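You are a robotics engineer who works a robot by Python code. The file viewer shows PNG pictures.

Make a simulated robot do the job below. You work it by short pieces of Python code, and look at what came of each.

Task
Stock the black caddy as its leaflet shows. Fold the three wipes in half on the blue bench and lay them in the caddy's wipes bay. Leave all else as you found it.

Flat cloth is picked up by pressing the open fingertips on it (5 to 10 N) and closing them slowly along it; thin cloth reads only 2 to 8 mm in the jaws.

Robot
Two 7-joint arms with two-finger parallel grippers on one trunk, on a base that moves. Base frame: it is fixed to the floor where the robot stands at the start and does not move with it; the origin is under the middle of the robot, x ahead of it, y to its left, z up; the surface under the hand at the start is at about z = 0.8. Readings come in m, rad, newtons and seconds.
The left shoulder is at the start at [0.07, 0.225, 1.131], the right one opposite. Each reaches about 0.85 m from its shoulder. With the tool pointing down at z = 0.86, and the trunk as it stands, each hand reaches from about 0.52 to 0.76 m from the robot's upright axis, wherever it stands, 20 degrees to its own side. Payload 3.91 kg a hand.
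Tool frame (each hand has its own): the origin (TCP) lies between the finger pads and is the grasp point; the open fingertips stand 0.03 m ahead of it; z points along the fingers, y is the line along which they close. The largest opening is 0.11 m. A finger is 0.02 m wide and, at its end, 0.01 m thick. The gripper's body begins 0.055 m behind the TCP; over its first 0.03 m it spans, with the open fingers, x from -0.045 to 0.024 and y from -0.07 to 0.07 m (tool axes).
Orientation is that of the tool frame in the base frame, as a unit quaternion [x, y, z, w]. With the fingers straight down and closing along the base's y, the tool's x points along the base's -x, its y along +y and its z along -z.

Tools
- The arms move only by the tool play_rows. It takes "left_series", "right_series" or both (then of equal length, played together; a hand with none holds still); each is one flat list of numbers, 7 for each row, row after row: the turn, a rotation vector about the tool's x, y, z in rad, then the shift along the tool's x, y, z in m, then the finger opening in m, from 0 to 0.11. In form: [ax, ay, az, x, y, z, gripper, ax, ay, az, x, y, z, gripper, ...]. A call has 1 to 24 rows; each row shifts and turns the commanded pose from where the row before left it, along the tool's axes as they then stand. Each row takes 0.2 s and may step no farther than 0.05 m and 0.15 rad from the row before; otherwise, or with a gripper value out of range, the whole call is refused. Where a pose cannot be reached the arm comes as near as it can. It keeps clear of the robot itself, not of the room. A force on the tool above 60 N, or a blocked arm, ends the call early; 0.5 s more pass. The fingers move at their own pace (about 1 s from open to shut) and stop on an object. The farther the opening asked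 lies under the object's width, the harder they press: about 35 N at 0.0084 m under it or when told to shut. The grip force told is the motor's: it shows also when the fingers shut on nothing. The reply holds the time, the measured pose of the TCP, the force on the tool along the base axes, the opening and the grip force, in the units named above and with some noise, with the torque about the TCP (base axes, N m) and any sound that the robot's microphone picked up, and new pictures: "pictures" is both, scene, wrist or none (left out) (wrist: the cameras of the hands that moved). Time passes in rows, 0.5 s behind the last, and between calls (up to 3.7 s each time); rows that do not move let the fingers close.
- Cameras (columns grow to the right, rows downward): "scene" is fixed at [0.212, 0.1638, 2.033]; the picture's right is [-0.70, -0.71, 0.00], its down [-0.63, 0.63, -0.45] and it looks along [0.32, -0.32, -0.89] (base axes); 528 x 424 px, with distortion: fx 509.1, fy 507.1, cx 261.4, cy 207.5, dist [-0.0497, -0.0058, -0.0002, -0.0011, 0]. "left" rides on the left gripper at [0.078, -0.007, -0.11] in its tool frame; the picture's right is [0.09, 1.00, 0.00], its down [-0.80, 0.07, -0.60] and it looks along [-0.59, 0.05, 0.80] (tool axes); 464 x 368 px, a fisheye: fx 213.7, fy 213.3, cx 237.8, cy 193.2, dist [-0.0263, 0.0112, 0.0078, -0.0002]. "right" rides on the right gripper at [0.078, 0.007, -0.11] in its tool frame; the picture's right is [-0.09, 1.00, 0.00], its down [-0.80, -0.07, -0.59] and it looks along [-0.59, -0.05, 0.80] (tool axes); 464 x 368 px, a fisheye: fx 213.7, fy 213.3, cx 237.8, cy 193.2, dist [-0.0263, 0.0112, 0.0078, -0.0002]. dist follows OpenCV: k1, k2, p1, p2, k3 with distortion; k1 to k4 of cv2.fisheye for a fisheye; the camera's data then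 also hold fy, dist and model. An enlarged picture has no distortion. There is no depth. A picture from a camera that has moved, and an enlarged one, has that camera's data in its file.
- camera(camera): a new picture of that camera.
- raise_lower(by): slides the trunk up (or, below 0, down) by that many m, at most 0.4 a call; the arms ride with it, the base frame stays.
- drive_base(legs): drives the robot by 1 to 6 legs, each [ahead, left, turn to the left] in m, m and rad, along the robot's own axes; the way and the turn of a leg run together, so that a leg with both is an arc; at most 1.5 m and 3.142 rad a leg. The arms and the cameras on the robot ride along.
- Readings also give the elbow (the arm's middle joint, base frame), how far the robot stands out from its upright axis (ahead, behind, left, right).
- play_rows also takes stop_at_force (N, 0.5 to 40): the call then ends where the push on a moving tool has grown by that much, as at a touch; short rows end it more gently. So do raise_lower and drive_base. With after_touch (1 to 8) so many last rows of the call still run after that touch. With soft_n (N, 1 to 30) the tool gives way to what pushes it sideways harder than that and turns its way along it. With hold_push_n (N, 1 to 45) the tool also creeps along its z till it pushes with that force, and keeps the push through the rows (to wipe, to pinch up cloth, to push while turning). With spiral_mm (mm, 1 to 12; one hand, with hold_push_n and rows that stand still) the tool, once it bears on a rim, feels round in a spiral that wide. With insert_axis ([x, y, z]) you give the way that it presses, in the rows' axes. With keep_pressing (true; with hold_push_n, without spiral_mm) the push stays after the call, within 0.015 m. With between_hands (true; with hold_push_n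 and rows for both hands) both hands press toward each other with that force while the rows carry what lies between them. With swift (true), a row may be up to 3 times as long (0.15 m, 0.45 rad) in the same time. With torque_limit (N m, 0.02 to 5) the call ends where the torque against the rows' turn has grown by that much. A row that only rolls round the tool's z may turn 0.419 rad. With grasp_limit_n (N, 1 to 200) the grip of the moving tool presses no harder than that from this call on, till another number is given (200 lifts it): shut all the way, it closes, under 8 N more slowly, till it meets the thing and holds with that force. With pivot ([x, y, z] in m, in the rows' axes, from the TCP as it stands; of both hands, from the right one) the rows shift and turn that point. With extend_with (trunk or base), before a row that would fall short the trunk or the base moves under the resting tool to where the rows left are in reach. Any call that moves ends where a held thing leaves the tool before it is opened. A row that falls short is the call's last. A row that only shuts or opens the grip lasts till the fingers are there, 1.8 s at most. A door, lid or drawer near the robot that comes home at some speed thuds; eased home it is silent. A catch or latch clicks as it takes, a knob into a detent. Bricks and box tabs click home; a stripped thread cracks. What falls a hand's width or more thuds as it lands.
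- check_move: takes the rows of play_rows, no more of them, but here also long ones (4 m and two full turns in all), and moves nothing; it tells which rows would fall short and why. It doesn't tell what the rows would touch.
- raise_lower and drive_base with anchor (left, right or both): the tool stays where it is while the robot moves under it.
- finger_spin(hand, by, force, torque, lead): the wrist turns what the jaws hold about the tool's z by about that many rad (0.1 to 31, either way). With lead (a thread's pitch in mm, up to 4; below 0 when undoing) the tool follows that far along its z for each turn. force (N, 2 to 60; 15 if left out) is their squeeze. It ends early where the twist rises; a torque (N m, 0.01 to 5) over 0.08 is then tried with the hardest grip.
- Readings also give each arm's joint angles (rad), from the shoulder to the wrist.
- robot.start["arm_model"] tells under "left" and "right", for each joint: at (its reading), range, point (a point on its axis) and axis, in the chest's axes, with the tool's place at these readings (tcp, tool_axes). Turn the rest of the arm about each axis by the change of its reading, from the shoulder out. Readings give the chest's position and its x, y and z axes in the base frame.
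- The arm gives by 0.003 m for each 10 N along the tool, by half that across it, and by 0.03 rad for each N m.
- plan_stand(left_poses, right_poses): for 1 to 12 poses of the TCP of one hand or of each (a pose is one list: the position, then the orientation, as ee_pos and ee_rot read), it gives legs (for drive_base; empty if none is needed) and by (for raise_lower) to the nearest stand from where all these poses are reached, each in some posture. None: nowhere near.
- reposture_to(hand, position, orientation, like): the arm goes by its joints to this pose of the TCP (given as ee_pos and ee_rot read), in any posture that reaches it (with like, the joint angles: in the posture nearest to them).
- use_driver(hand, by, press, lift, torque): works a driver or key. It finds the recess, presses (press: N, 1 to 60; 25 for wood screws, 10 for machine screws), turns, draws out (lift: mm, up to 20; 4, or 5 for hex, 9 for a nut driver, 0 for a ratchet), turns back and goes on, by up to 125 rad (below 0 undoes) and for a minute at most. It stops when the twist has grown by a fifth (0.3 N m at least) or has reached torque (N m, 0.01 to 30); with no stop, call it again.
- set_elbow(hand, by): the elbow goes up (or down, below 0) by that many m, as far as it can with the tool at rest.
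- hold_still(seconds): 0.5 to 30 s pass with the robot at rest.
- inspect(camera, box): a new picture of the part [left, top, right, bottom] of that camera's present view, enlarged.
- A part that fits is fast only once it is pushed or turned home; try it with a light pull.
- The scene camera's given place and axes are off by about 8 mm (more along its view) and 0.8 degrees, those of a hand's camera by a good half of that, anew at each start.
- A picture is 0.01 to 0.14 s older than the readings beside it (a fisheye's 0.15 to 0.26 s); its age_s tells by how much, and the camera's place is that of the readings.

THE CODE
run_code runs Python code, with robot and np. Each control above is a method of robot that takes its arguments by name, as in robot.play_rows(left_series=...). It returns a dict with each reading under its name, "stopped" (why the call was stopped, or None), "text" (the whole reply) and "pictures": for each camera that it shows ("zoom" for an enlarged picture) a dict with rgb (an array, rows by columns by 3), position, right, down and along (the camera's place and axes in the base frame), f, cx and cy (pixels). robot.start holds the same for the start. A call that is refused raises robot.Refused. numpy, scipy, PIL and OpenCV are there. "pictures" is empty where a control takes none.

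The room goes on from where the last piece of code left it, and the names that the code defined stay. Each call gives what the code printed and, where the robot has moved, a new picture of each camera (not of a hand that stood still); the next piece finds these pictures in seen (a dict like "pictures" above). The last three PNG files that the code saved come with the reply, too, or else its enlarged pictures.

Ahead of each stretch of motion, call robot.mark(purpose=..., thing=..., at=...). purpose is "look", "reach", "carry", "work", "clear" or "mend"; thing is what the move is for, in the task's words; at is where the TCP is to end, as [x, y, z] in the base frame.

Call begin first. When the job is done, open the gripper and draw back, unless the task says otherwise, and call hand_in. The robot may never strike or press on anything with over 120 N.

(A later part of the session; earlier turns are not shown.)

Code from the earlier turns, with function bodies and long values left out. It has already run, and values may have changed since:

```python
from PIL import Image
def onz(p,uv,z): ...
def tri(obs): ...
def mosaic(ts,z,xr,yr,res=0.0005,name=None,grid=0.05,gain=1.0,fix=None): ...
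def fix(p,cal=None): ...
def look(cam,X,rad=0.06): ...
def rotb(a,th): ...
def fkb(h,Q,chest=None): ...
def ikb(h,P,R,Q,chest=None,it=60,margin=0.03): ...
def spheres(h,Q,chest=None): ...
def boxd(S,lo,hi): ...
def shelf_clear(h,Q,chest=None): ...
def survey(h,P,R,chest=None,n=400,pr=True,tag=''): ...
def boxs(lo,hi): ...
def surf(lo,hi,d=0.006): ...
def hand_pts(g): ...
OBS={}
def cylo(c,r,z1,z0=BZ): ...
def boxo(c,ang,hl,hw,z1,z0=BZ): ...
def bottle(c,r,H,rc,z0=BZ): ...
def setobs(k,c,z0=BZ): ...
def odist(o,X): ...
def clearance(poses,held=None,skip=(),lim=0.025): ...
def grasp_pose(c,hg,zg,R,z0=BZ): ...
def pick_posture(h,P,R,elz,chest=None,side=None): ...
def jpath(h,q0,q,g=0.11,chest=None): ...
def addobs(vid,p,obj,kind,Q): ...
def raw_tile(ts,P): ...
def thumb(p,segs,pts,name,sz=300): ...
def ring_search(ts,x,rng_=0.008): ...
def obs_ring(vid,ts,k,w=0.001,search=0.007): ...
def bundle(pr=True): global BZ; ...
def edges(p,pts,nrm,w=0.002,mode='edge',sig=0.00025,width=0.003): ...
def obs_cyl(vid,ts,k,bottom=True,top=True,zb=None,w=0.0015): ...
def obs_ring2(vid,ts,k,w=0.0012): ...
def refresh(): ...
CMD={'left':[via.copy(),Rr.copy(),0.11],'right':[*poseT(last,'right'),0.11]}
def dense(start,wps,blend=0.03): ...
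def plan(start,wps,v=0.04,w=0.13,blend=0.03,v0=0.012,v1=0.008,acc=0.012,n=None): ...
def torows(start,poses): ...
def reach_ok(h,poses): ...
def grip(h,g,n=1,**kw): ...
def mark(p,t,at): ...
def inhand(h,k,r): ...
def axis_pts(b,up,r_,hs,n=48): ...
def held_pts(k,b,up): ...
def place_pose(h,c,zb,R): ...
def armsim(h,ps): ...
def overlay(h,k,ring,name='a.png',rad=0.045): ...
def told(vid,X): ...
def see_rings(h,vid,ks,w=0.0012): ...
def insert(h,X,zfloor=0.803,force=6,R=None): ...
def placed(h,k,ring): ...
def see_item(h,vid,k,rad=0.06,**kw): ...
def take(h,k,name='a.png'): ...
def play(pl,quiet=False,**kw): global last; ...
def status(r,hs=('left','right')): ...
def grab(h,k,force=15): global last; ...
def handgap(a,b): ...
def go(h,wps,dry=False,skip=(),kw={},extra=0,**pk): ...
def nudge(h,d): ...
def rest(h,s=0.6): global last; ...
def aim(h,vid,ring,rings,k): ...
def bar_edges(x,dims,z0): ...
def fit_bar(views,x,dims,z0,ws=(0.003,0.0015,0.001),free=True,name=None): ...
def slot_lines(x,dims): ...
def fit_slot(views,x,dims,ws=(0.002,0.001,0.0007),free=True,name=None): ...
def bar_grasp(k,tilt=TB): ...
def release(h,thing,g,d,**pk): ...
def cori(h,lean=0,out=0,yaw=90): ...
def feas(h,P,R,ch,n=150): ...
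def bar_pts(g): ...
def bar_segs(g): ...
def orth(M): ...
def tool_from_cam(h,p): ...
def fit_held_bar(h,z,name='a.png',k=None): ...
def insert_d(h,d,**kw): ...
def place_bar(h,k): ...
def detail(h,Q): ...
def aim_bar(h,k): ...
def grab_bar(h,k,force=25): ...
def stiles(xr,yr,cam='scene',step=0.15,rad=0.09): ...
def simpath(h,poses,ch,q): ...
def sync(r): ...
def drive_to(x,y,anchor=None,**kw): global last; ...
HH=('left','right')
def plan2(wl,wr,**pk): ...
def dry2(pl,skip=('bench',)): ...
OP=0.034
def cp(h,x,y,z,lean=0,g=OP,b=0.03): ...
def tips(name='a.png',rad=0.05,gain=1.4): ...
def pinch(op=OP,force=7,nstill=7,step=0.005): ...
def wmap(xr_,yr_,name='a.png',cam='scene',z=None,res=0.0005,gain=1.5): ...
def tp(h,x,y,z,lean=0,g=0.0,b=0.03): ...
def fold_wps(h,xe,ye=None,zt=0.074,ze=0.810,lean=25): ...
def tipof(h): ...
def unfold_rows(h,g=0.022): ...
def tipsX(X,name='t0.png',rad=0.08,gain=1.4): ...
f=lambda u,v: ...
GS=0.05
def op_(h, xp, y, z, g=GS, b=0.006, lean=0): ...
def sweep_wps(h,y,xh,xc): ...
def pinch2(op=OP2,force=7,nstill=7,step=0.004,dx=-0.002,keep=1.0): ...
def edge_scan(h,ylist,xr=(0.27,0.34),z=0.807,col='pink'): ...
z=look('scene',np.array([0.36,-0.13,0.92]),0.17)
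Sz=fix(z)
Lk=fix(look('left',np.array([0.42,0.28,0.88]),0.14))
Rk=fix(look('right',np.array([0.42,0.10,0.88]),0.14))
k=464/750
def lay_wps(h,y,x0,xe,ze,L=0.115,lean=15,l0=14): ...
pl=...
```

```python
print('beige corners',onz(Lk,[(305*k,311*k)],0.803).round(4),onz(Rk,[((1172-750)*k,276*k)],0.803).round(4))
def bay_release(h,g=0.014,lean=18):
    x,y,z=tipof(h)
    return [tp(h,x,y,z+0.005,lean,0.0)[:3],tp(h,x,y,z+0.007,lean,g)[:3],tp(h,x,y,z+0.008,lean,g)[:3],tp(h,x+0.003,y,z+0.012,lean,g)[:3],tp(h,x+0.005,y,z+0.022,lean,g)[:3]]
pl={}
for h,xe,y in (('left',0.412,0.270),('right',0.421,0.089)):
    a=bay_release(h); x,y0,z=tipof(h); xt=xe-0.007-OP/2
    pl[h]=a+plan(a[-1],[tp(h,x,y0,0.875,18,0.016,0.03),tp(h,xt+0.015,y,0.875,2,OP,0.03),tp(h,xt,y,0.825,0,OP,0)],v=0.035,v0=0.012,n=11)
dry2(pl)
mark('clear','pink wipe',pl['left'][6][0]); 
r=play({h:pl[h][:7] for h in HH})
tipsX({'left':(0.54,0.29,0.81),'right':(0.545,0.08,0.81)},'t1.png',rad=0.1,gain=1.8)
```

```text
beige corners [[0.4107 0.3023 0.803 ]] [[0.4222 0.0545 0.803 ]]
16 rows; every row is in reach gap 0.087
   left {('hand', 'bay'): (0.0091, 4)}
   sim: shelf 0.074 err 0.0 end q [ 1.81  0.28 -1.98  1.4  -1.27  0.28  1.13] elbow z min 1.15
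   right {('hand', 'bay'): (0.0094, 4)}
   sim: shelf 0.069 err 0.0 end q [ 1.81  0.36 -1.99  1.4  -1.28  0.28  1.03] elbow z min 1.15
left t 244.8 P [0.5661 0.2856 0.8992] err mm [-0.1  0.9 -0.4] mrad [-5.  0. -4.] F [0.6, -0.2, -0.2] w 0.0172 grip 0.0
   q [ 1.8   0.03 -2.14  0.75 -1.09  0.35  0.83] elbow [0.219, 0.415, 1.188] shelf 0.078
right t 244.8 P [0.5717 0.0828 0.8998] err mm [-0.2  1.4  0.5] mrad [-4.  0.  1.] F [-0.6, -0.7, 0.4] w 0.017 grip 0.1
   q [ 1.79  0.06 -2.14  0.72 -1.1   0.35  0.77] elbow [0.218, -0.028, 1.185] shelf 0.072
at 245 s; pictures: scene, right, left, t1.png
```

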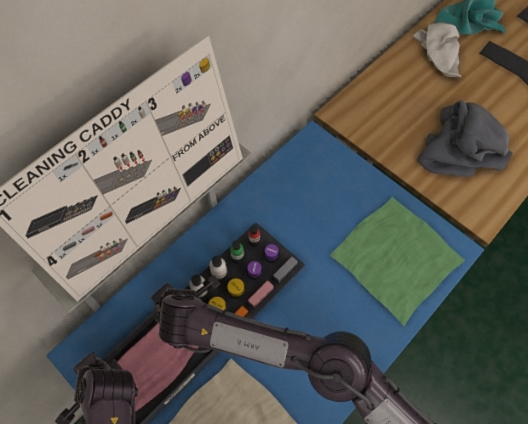

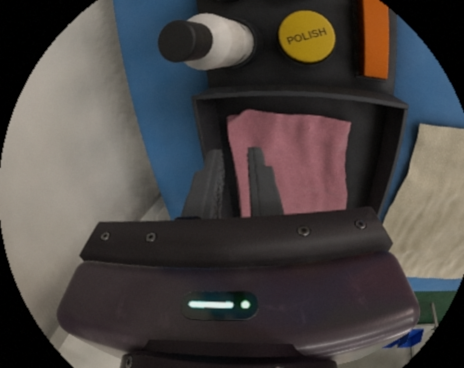

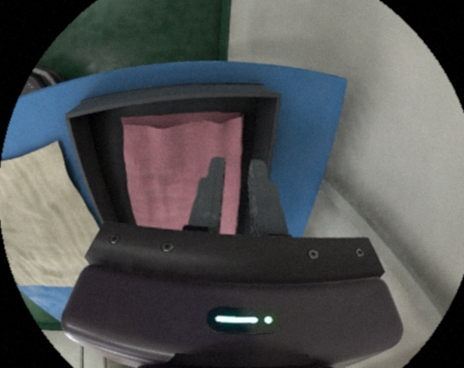

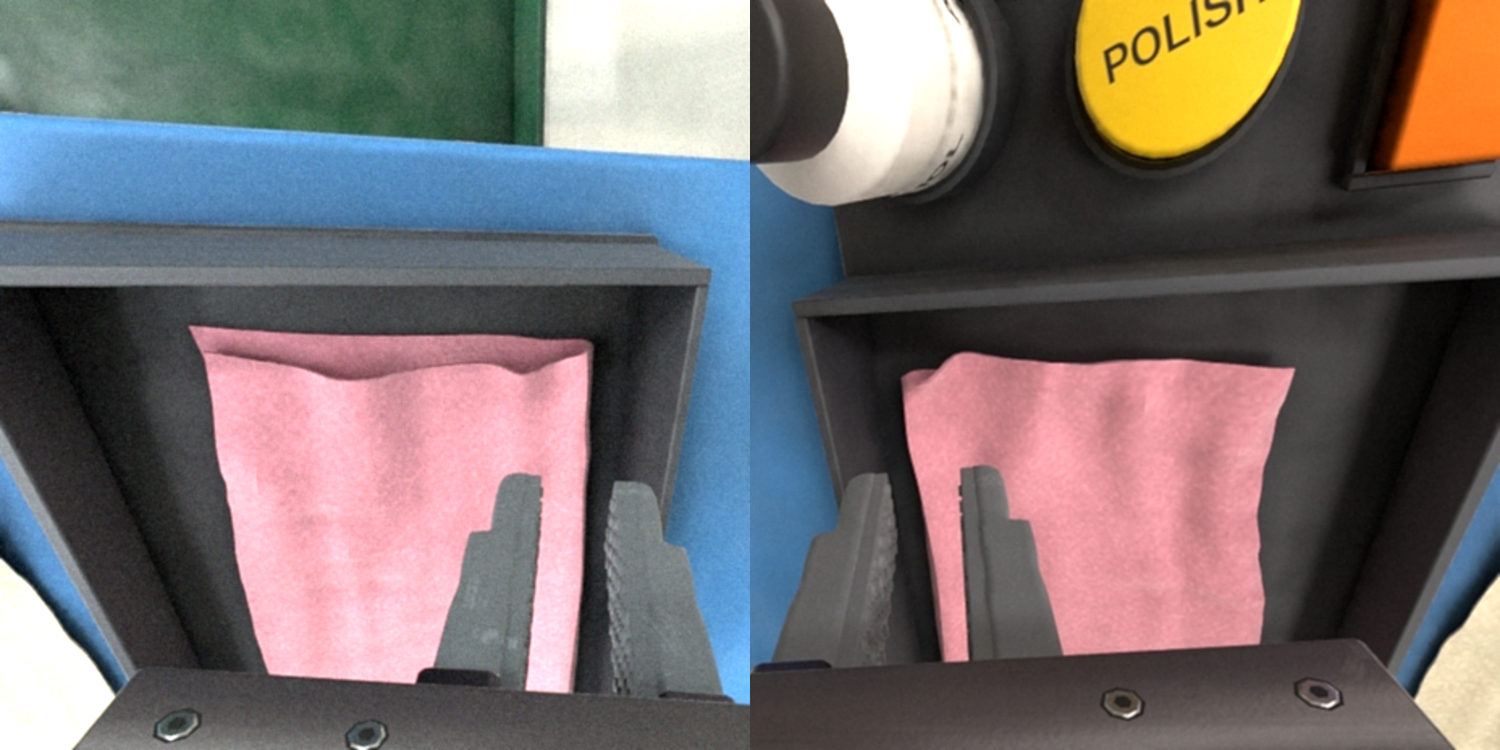

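```python
pl={}
for h,xe,y in (('left',0.412,0.268),('right',0.421,0.089)):
    xt=xe-0.007-OP/2
    pl[h]=plan(CMD[h],[tp(h,xt+0.02,y,0.88,2,OP,0.03),tp(h,xt,y,0.822,0,OP,0)],v=0.035,v0=0.012,n=10)
dry2(pl)
mark('reach','beige wipe',pl['left'][-1][0])
r=play(pl)
def hmap(h,xr,yr,name,z=0.803,res=0.0004,gain=1.3):
    ts=[]
    for x in np.arange(xr[0]+0.04,xr[1],0.08):
        for y in np.arange(yr[0]+0.04,yr[1],0.08):
            try: ts.append(look(h,np.array([x,y,z]),0.07))
            except Exception as e: pass
    return mosaic(ts,z,xr,yr,res=res,name=name,gain=gain,fix=fix,grid=0.025)
wmap((0.13,0.66),(0.0,0.37),'w0.png',res=0.0005,z=0.804)
tipsX({'left':(0.40,0.28,0.803),'right':(0.405,0.08,0.803)},'t1.png',rad=0.05)
```

```text
10 rows; every row is in reach gap 0.085
   left {}
   sim: shelf 0.083 err 0.0 end q [ 1.81  0.27 -1.98  1.4  -1.27  0.28  1.13] elbow z min 1.19
   right {}
   sim: shelf 0.078 err 0.0 end q [ 1.81  0.36 -1.99  1.41 -1.27  0.27  1.04] elbow z min 1.19
left t 247.8 P [0.388  0.269  0.8513] err mm [ 0.   1.  -0.7] mrad [-1. -4.  6.] F [0.5, -1.0, 1.0] w 0.0342 grip 0.0
   q [ 1.86  0.27 -2.05  1.45 -1.2   0.31  1.18] elbow [0.209, 0.486, 1.205] shelf 0.204
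right t 247.8 P [0.3974 0.0903 0.8525] err mm [0.4 1.3 0.5] mrad [-4. -1.  0.] F [-0.7, -0.5, 0.7] w 0.034 grip 0.0
   q [ 1.85  0.34 -2.04  1.43 -1.23  0.3   1.08] elbow [0.202, -0.112, 1.201] shelf 0.195
at 248 s; pictures: scene, right, left, w0.png, t1.png
```

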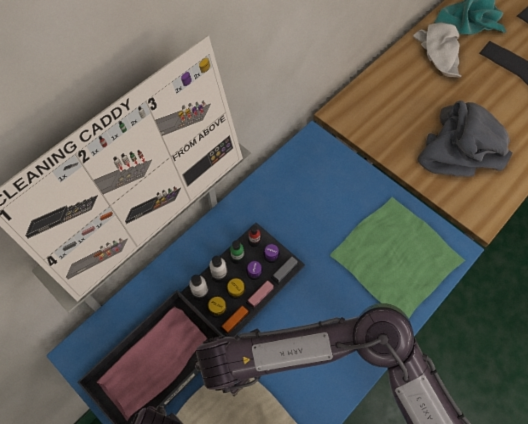

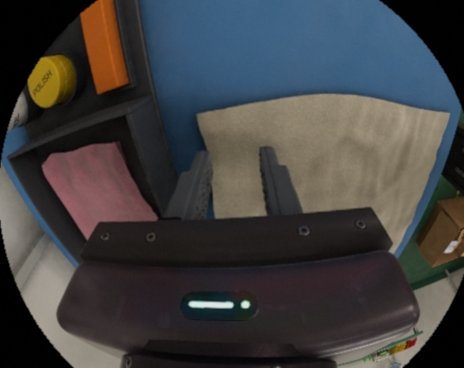

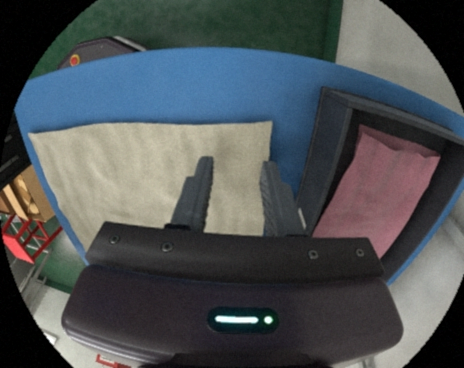

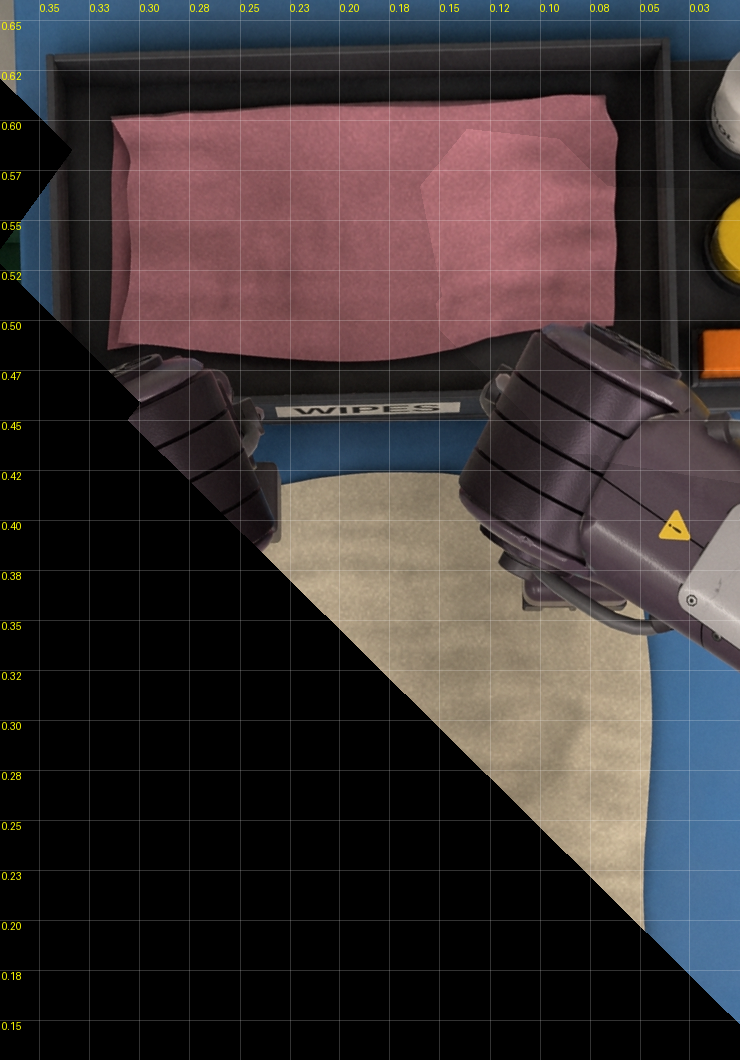

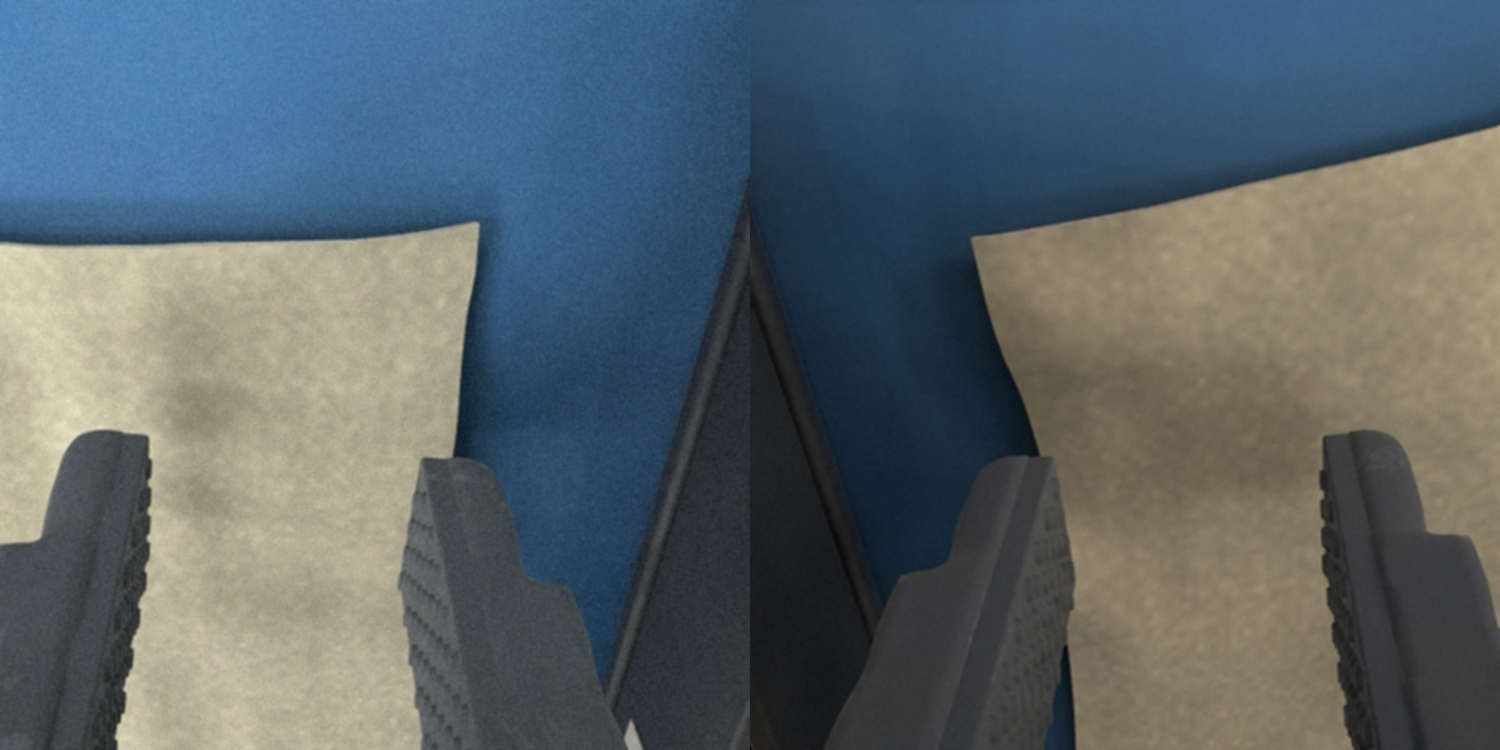

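```python
for h,yl in (('left',[0.298,0.29,0.282,0.275,0.268]),('right',[0.06,0.068,0.076,0.083,0.089])):
    print(h,[(y,[float(v) for v in e]) for y,e in edge_scan(h,yl,xr=(0.39,0.44),z=0.804)])
a=hmap('left',(0.13,0.45),(0.17,0.35),'a.png'); b=hmap('right',(0.13,0.45),(0.0,0.18),'b.png')
A=Image.open('a.png');B=Image.open('b.png'); Image.fromarray(np.hstack([np.array(A),np.array(B)])).save('c.png')
```

```text
left [(0.298, [0.4114]), (0.29, [0.4116]), (0.282, [0.4124]), (0.275, [0.4132]), (0.268, [0.4202])]
right [(0.06, [0.4238]), (0.068, [0.4234]), (0.076, [0.422]), (0.083, [0.4206]), (0.089, [0.4274])]
at 248 s; pictures: a.png, b.png, c.png
```

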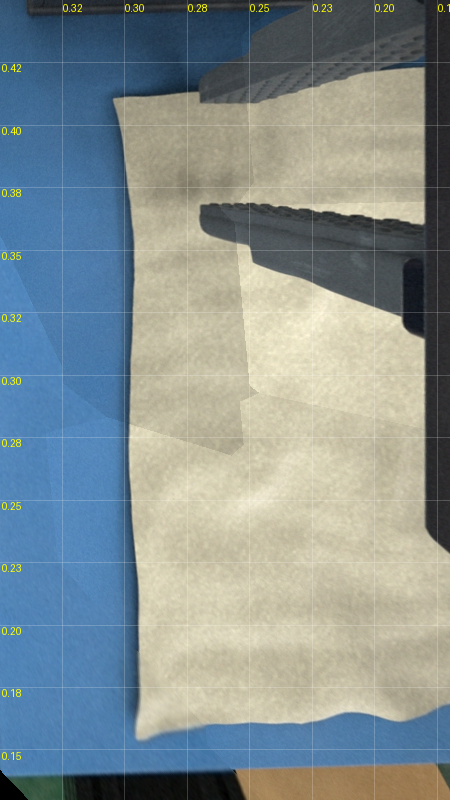

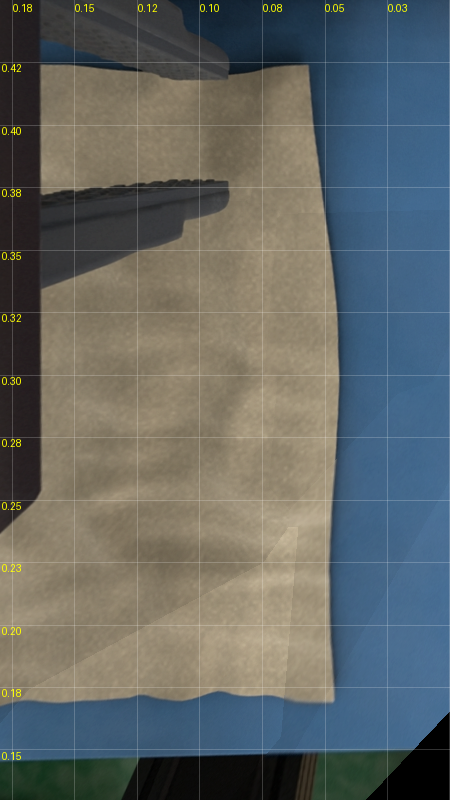

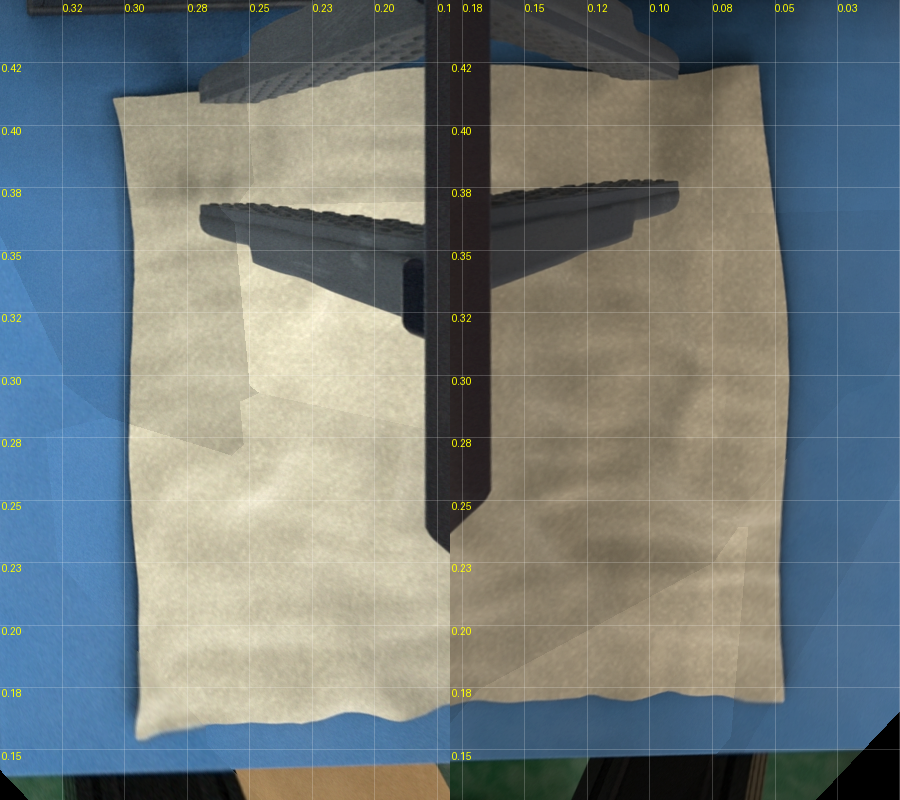

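```python
pl={h:plan(CMD[h],[tp(h,x,y,0.8075,0,OP,0)],n=2) for h,x,y in (('left',0.390,0.267),('right',0.3955,0.088))}
mark('reach','beige wipe',[0.39,0.267,0.832])
r=play(pl,quiet=True); r=pinch()
tips('t1.png',rad=0.05)
a=hmap('left',(0.13,0.45),(0.17,0.35),'a.png'); b=hmap('right',(0.13,0.45),(0.0,0.18),'b.png')
A=Image.open('a.png');B=Image.open('b.png'); Image.fromarray(np.hstack([np.array(A),np.array(B)])).save('c.png'); Image.open('t1.png').save('t2.png')
```

```text
left t 257.7 P [0.3904 0.2674 0.8318] err mm [0. 0. 0.] mrad [-1. -4.  6.] F [-1.5, -0.1, 6.5] w 0.0024 grip 17.0
   q [ 1.81  0.26 -2.06  1.41 -1.18  0.29  1.16] elbow [0.213, 0.481, 1.192] shelf 0.200
right t 257.7 P [0.3964 0.0894 0.8317] err mm [0. 0. 0.] mrad [-6. -3.  3.] F [0.0, -2.5, 7.1] w 0.0024 grip 18.2
   q [ 1.8   0.34 -2.05  1.41 -1.21  0.27  1.07] elbow [0.205, -0.11, 1.188] shelf 0.196
at 258 s; pictures: scene, right, left, b.png, c.png, t2.png
```

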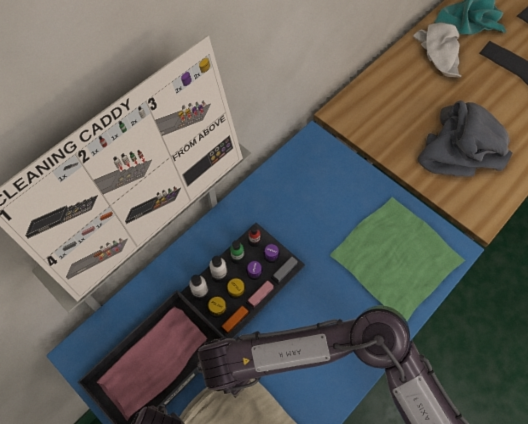

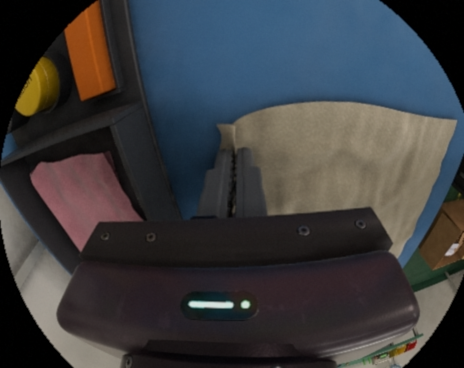

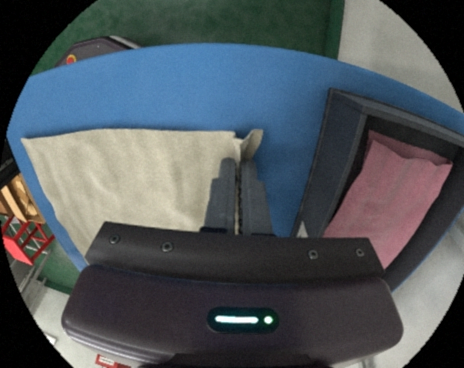

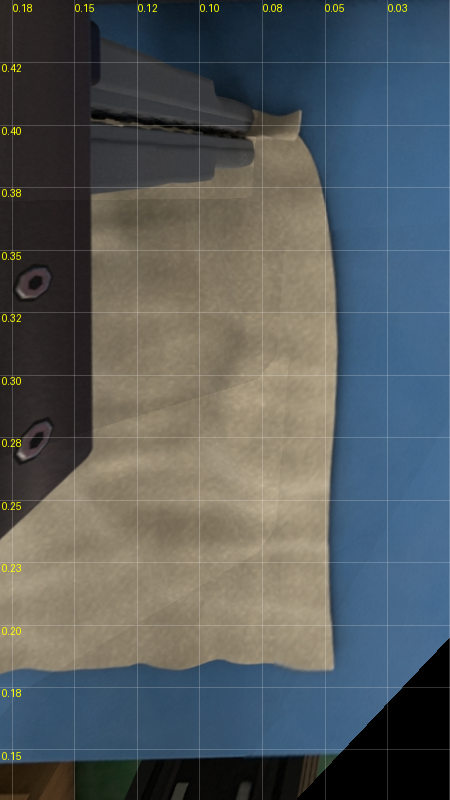

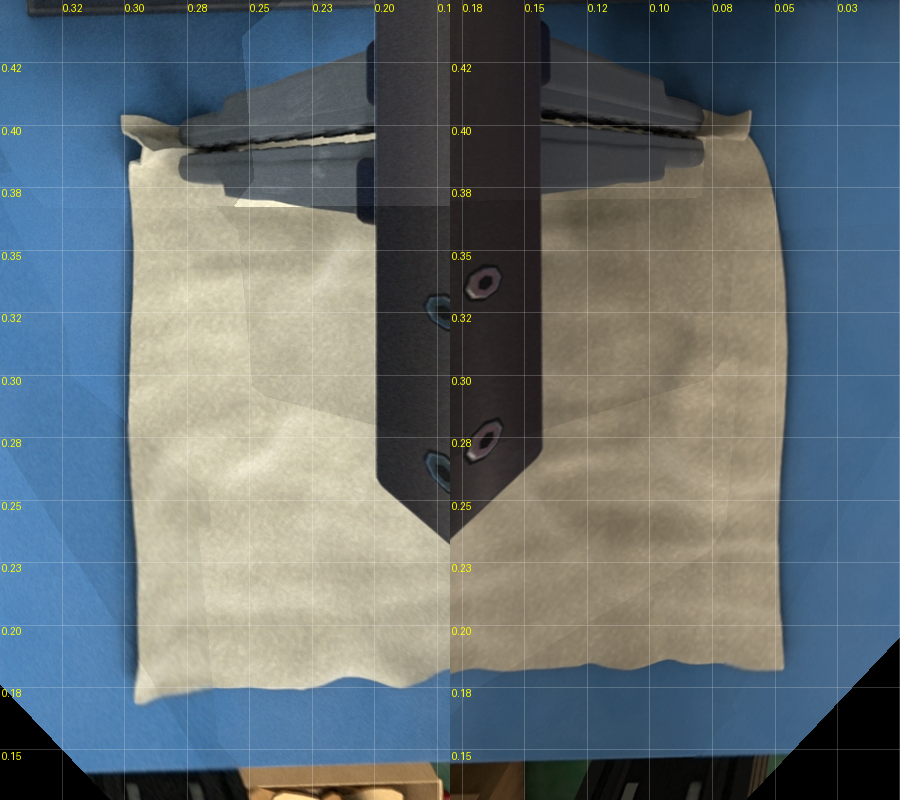

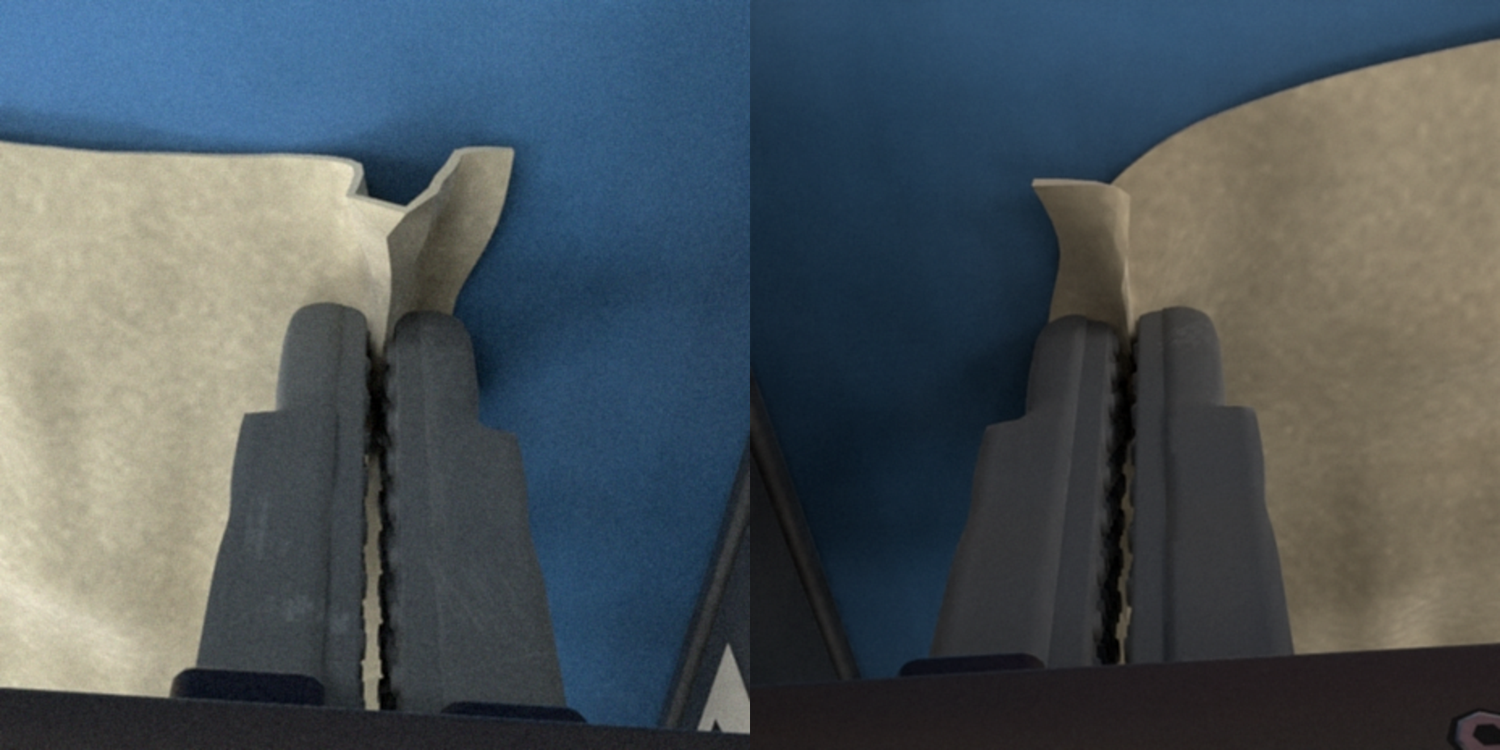

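```python
for h in HH: CMD[h][0]=CMD[h][0]+np.array([0,0,-0.0027])
pl=plan2(fold_wps('left',0.207,0.261,ze=0.8075,lean=15),fold_wps('right',0.216,0.083,ze=0.8075,lean=15),v=0.022,acc=0.005)
dry2(pl)
mark('work','beige wipe',pl['left'][-1][0])
r=play(pl)
def hmaps(xr,yl,yr,name='c.png',z=0.804):
    hmap('left',xr,yl,'a.png',z=z); hmap('right',xr,yr,'b.png',z=z)
    Image.fromarray(np.hstack([np.array(Image.open('a.png')),np.array(Image.open('b.png'))])).save(name)
hmaps((0.13,0.37),(0.17,0.35),(0.0,0.18)); tips('t1.png',rad=0.07); Image.open('c.png').save('d.png')
```

```text
14 rows; every row is in reach gap 0.084
   left {}
   sim: shelf 0.199 err 0.0 end q [ 1.87  0.36 -1.98  2.28 -1.24 -0.23  1.88] elbow z min 1.2
   right {}
   sim: shelf 0.195 err 0.0 end q [ 1.87  0.6  -2.02  2.34 -1.23 -0.27  1.68] elbow z min 1.19
left t 261.1 P [0.1986 0.2612 0.8364] err mm [-0.6  0.2 -0.1] mrad [-4.  1.  5.] F [-0.2, -2.2, 0.6] w 0.0022 grip 16.0
   q [ 1.92  0.35 -2.02  2.3  -1.19 -0.22  1.91] elbow [0.199, 0.507, 1.222] shelf 0.422
right t 261.1 P [0.2077 0.0824 0.835 ] err mm [-0.5 -0.6 -1.5] mrad [-3.  4.  4.] F [-1.2, 1.6, 1.3] w 0.0022 grip 18.6
   q [ 1.92  0.56 -2.07  2.36 -1.19 -0.26  1.71] elbow [0.171, -0.174, 1.212] shelf 0.409
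at 261 s; pictures: scene, right, left, c.png, t1.png, d.png
```

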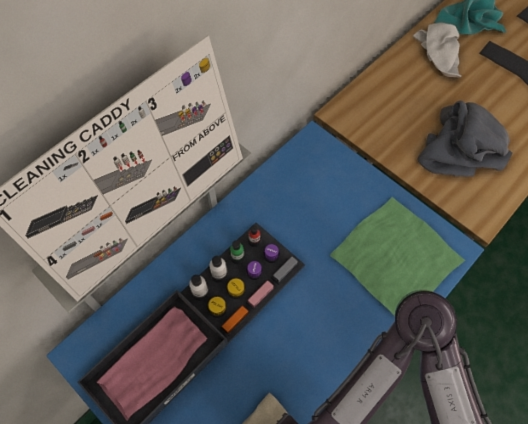

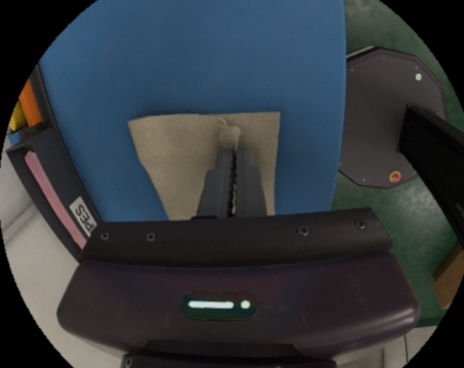

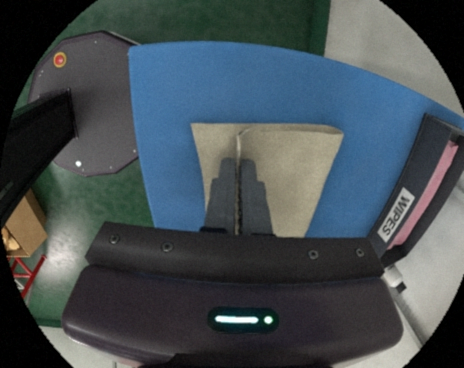

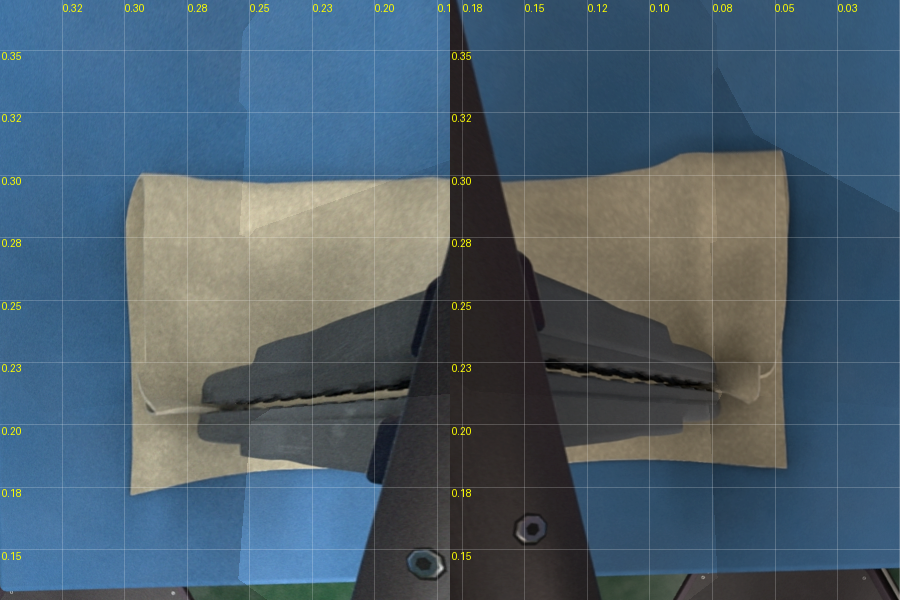

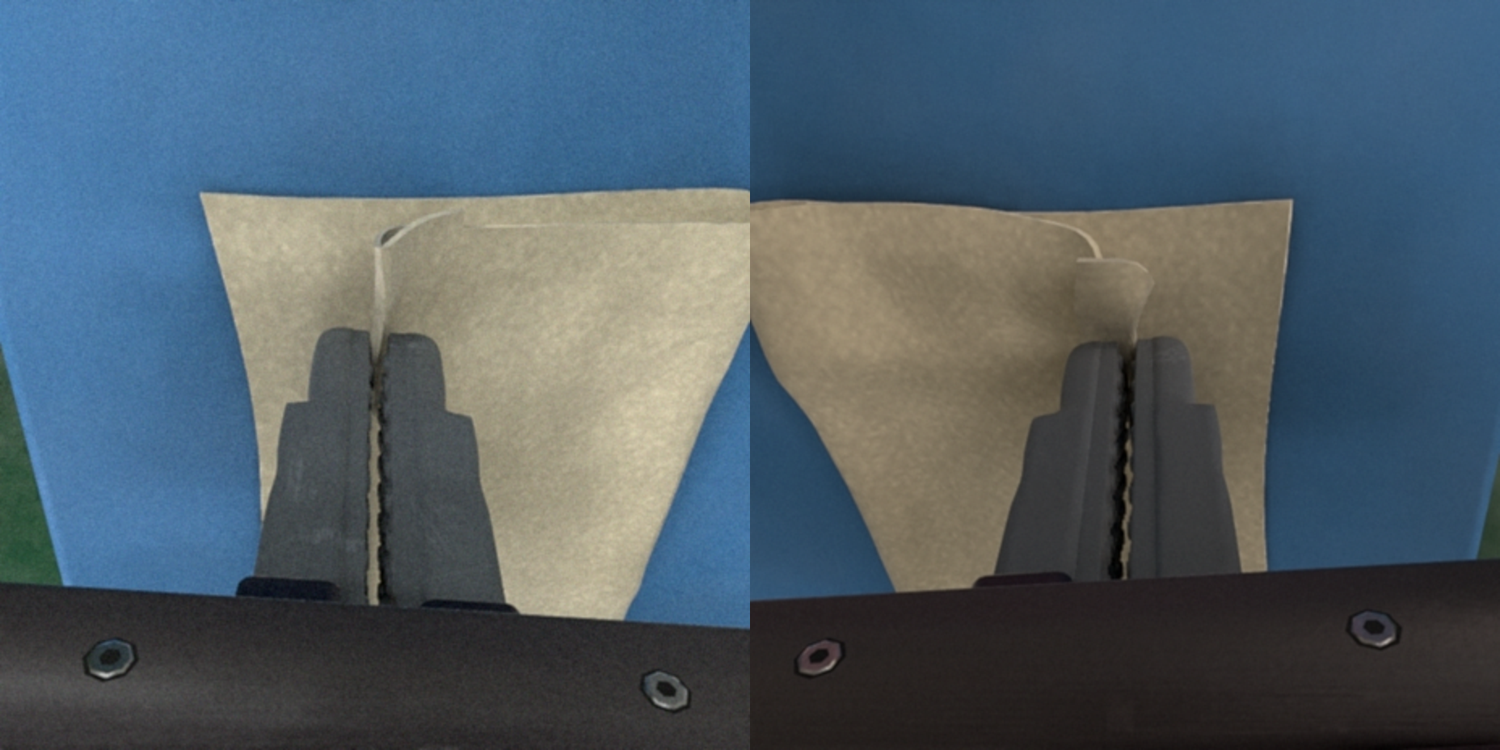

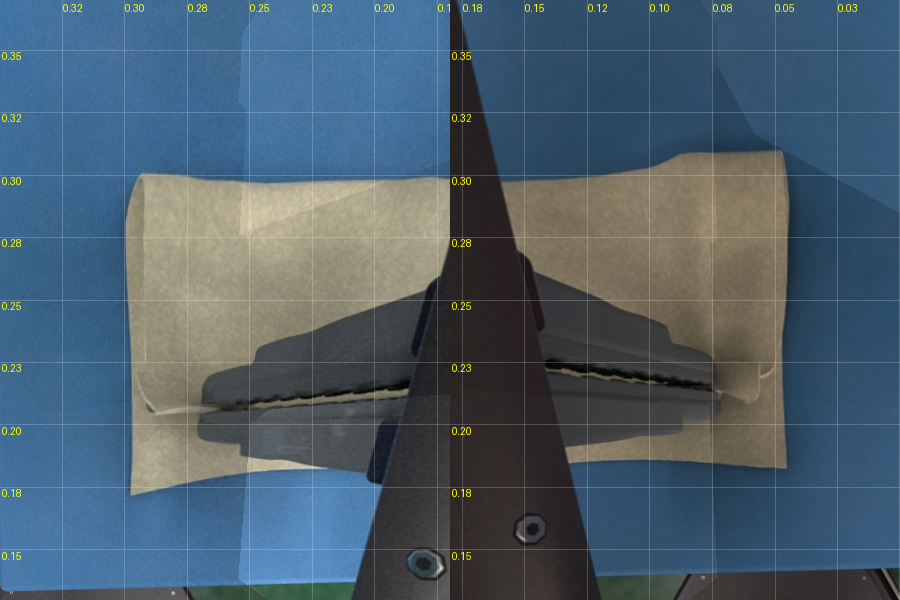

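```python
def open_rows(h,dy,lean=15):
    x,y,z=tipof(h)
    return [tp(h,x,y,z+0.002,lean,0.012)[:3],tp(h,x,y,z+0.006,lean*0.8,0.024)[:3],tp(h,x,y,z+0.010,lean*0.5,0.037)[:3],tp(h,x,y+dy*0.4,z+0.011,lean*0.2,GS)[:3],tp(h,x,y+dy,z+0.010,0,GS)[:3]]
pl={'left':open_rows('left',-0.012),'right':open_rows('right',0.012)}
dry2(pl)
mark('work','beige wipe',pl['left'][-1][0])
r=play(pl)
hmaps((0.13,0.37),(0.17,0.35),(0.0,0.18),z=0.807); tips('t1.png',rad=0.07); Image.open('c.png').save('d.png')
```

```text
5 rows; every row is in reach gap 0.060
   left {}
   sim: shelf 0.365 err 0.0 end q [ 1.91  0.37 -1.97  2.11 -1.18  0.13  1.7 ] elbow z min 1.22
   right {}
   sim: shelf 0.358 err 0.0 end q [ 1.92  0.56 -2.02  2.16 -1.2   0.11  1.55] elbow z min 1.21
left t 262.6 P [0.2065 0.2489 0.847 ] err mm [-0.5 -0.1 -0.5] mrad [-6. -0.  6.] F [-0.8, -0.6, -0.2] w 0.05 grip 0.0
   q [ 1.9   0.39 -1.96  2.13 -1.18  0.12  1.71] elbow [0.196, 0.519, 1.216] shelf 0.368
right t 262.6 P [0.2151 0.0939 0.8459] err mm [-0.9 -1.1 -1.6] mrad [-3.  0.  6.] F [-1.6, -0.3, 0.3] w 0.0496 grip 0.2
   q [ 1.91  0.56 -2.    2.18 -1.21  0.1   1.56] elbow [0.173, -0.172, 1.211] shelf 0.362
at 263 s; pictures: scene, right, left, c.png, t1.png, d.png
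```

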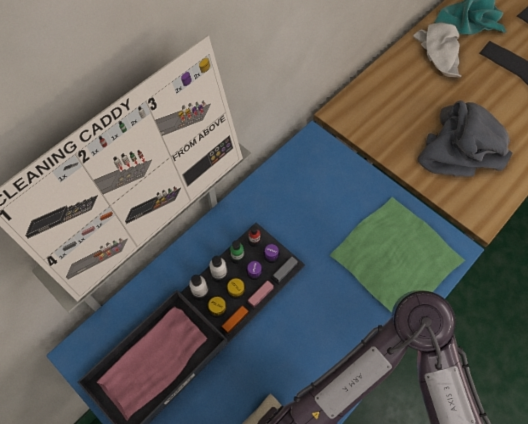

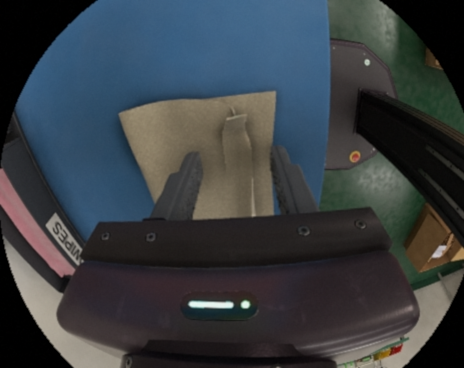

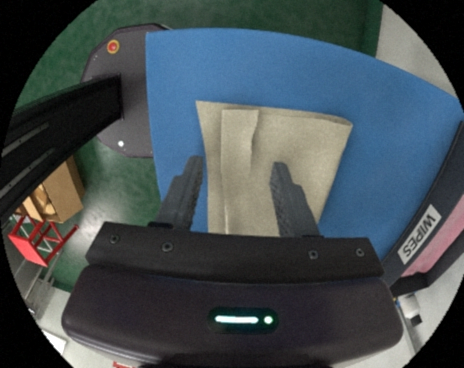

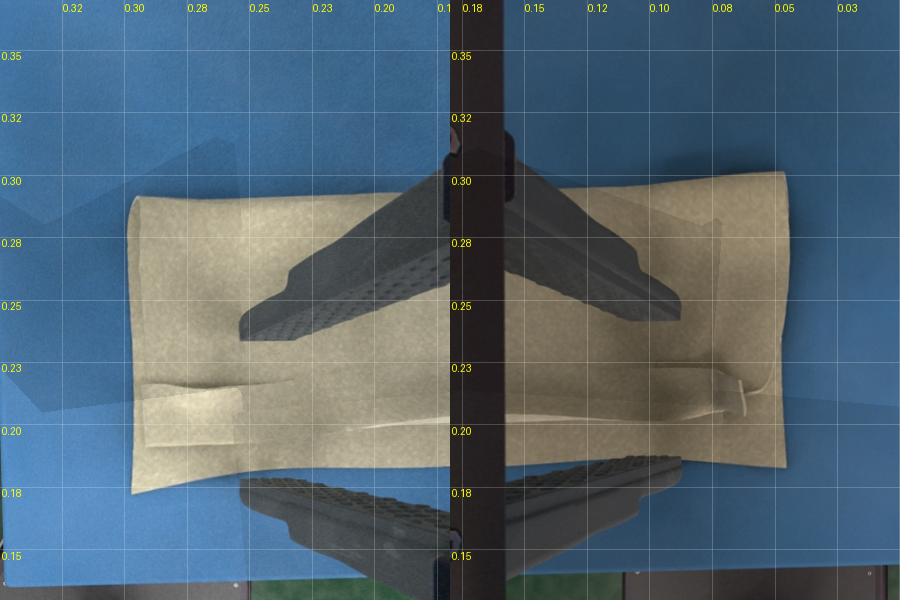

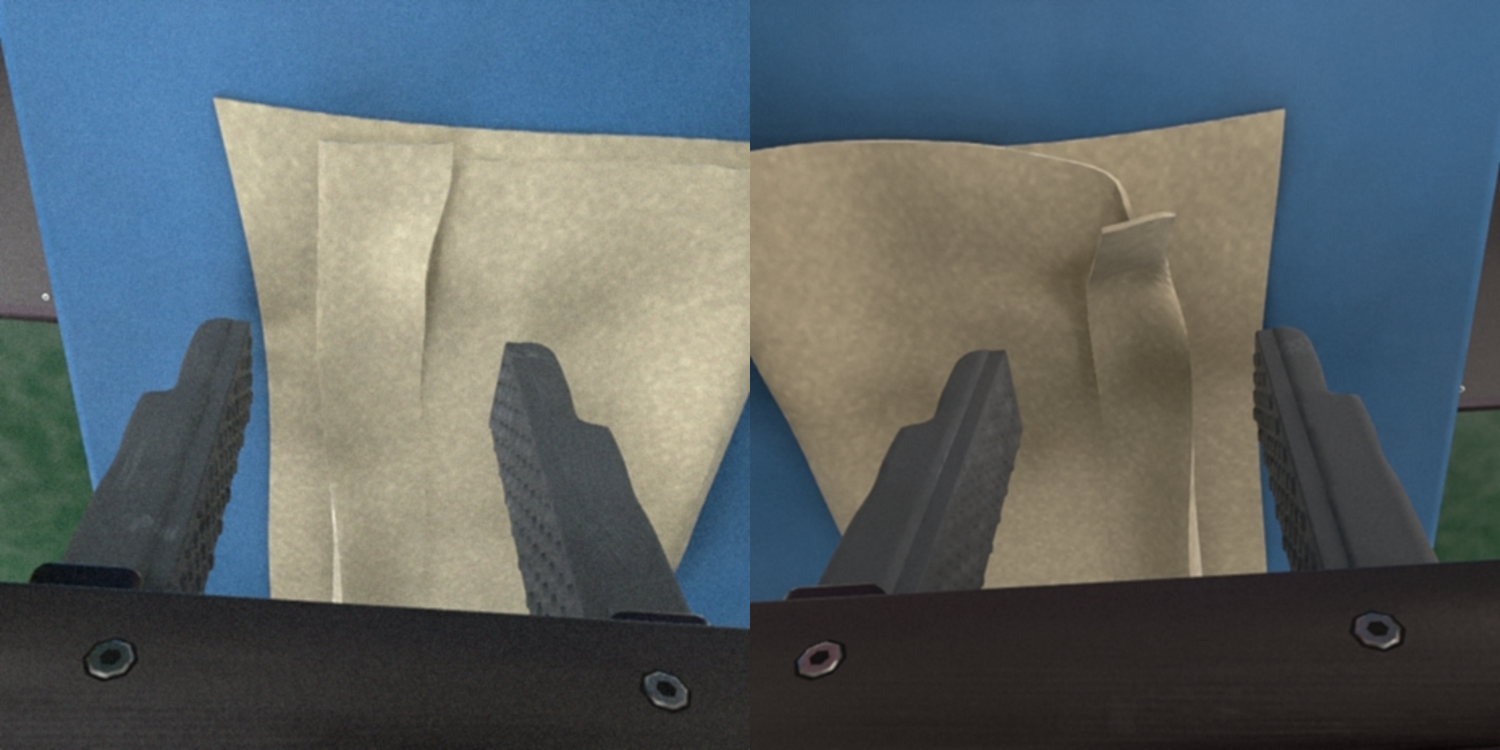

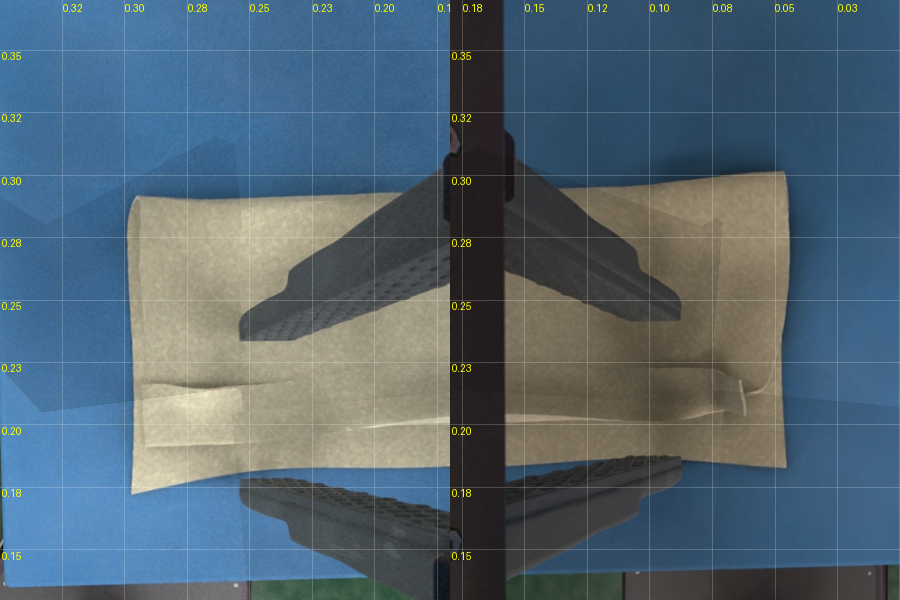

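```python
CMD['right'][0]=CMD['right'][0]+[-0.0005,-0.001,-0.001]
def sweep_rows(h,xh,xc,zl=0.8068):
    x,y,z=tipof(h); x0=x+GS/2
    return plan(CMD[h],[op_(h,x0-0.003,y,zl,b=0.004),op_(h,xh-0.003,y,zl,b=0.004),op_(h,xc+0.011,y,0.812),op_(h,xc-0.002,y,0.8145),op_(h,xc-0.018,y,0.811),op_(h,xc-0.025,y,0.810,b=0.003)],v=0.007,v0=0.006,v1=0.012,n=12)
pl={'left':sweep_rows('left',0.216,0.193),'right':sweep_rows('right',0.224,0.202)}
dry2(pl)
for p in pl['left']: print((p[0]+0.03*p[1][:,2]+[p[2]/2,0,0]).round(4))
mark('work','beige wipe',pl['left'][-1][0])
r=play(pl)
hmaps((0.13,0.37),(0.17,0.35),(0.0,0.18),z=0.805); tipsX({'left':(0.22,0.26,0.803),'right':(0.23,0.08,0.803)},'t1.png',rad=0.09); Image.open('c.png').save('d.png')
```

```text
12 rows; every row is in reach gap 0.061
   left {}
   sim: shelf 0.365 err 0.0 end q [ 1.88  0.35 -1.94  2.29 -1.19  0.05  1.91] elbow z min 1.21
   right {}
   sim: shelf 0.359 err 0.0 end q [ 1.89  0.57 -2.    2.37 -1.21  0.02  1.74] elbow z min 1.21
[0.2304 0.249  0.8117]
[0.2269 0.249  0.8071]
[0.2209 0.249  0.8068]
[0.2148 0.249  0.807 ]
[0.2092 0.249  0.809 ]
[0.2037 0.249  0.8116]
[0.1979 0.249  0.8132]
[0.1918 0.249  0.8139]
[0.1858 0.249  0.8134]
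[0.1799 0.249  0.8121]
[0.1739 0.249  0.8109]
[0.168 0.249 0.81 ]
left t 265.5 P [0.1428 0.2494 0.8393] err mm [-0.2  0.4 -0.7] mrad [-7. -1.  6.] F [0.5, -0.9, -0.1] w 0.05 grip 0.2
   q [ 1.88  0.36 -1.94  2.31 -1.18  0.04  1.92] elbow [0.201, 0.51, 1.21] shelf 0.427
right t 265.5 P [0.1517 0.0945 0.8398] err mm [-0.3  0.5 -0.2] mrad [-1. -1.  6.] F [0.1, 1.5, 1.3] w 0.0496 grip 0.0
   q [ 1.9   0.56 -1.99  2.38 -1.21  0.02  1.75] elbow [0.174, -0.171, 1.208] shelf 0.406
at 265 s; pictures: scene, right, left, c.png, t1.png, d.png
```

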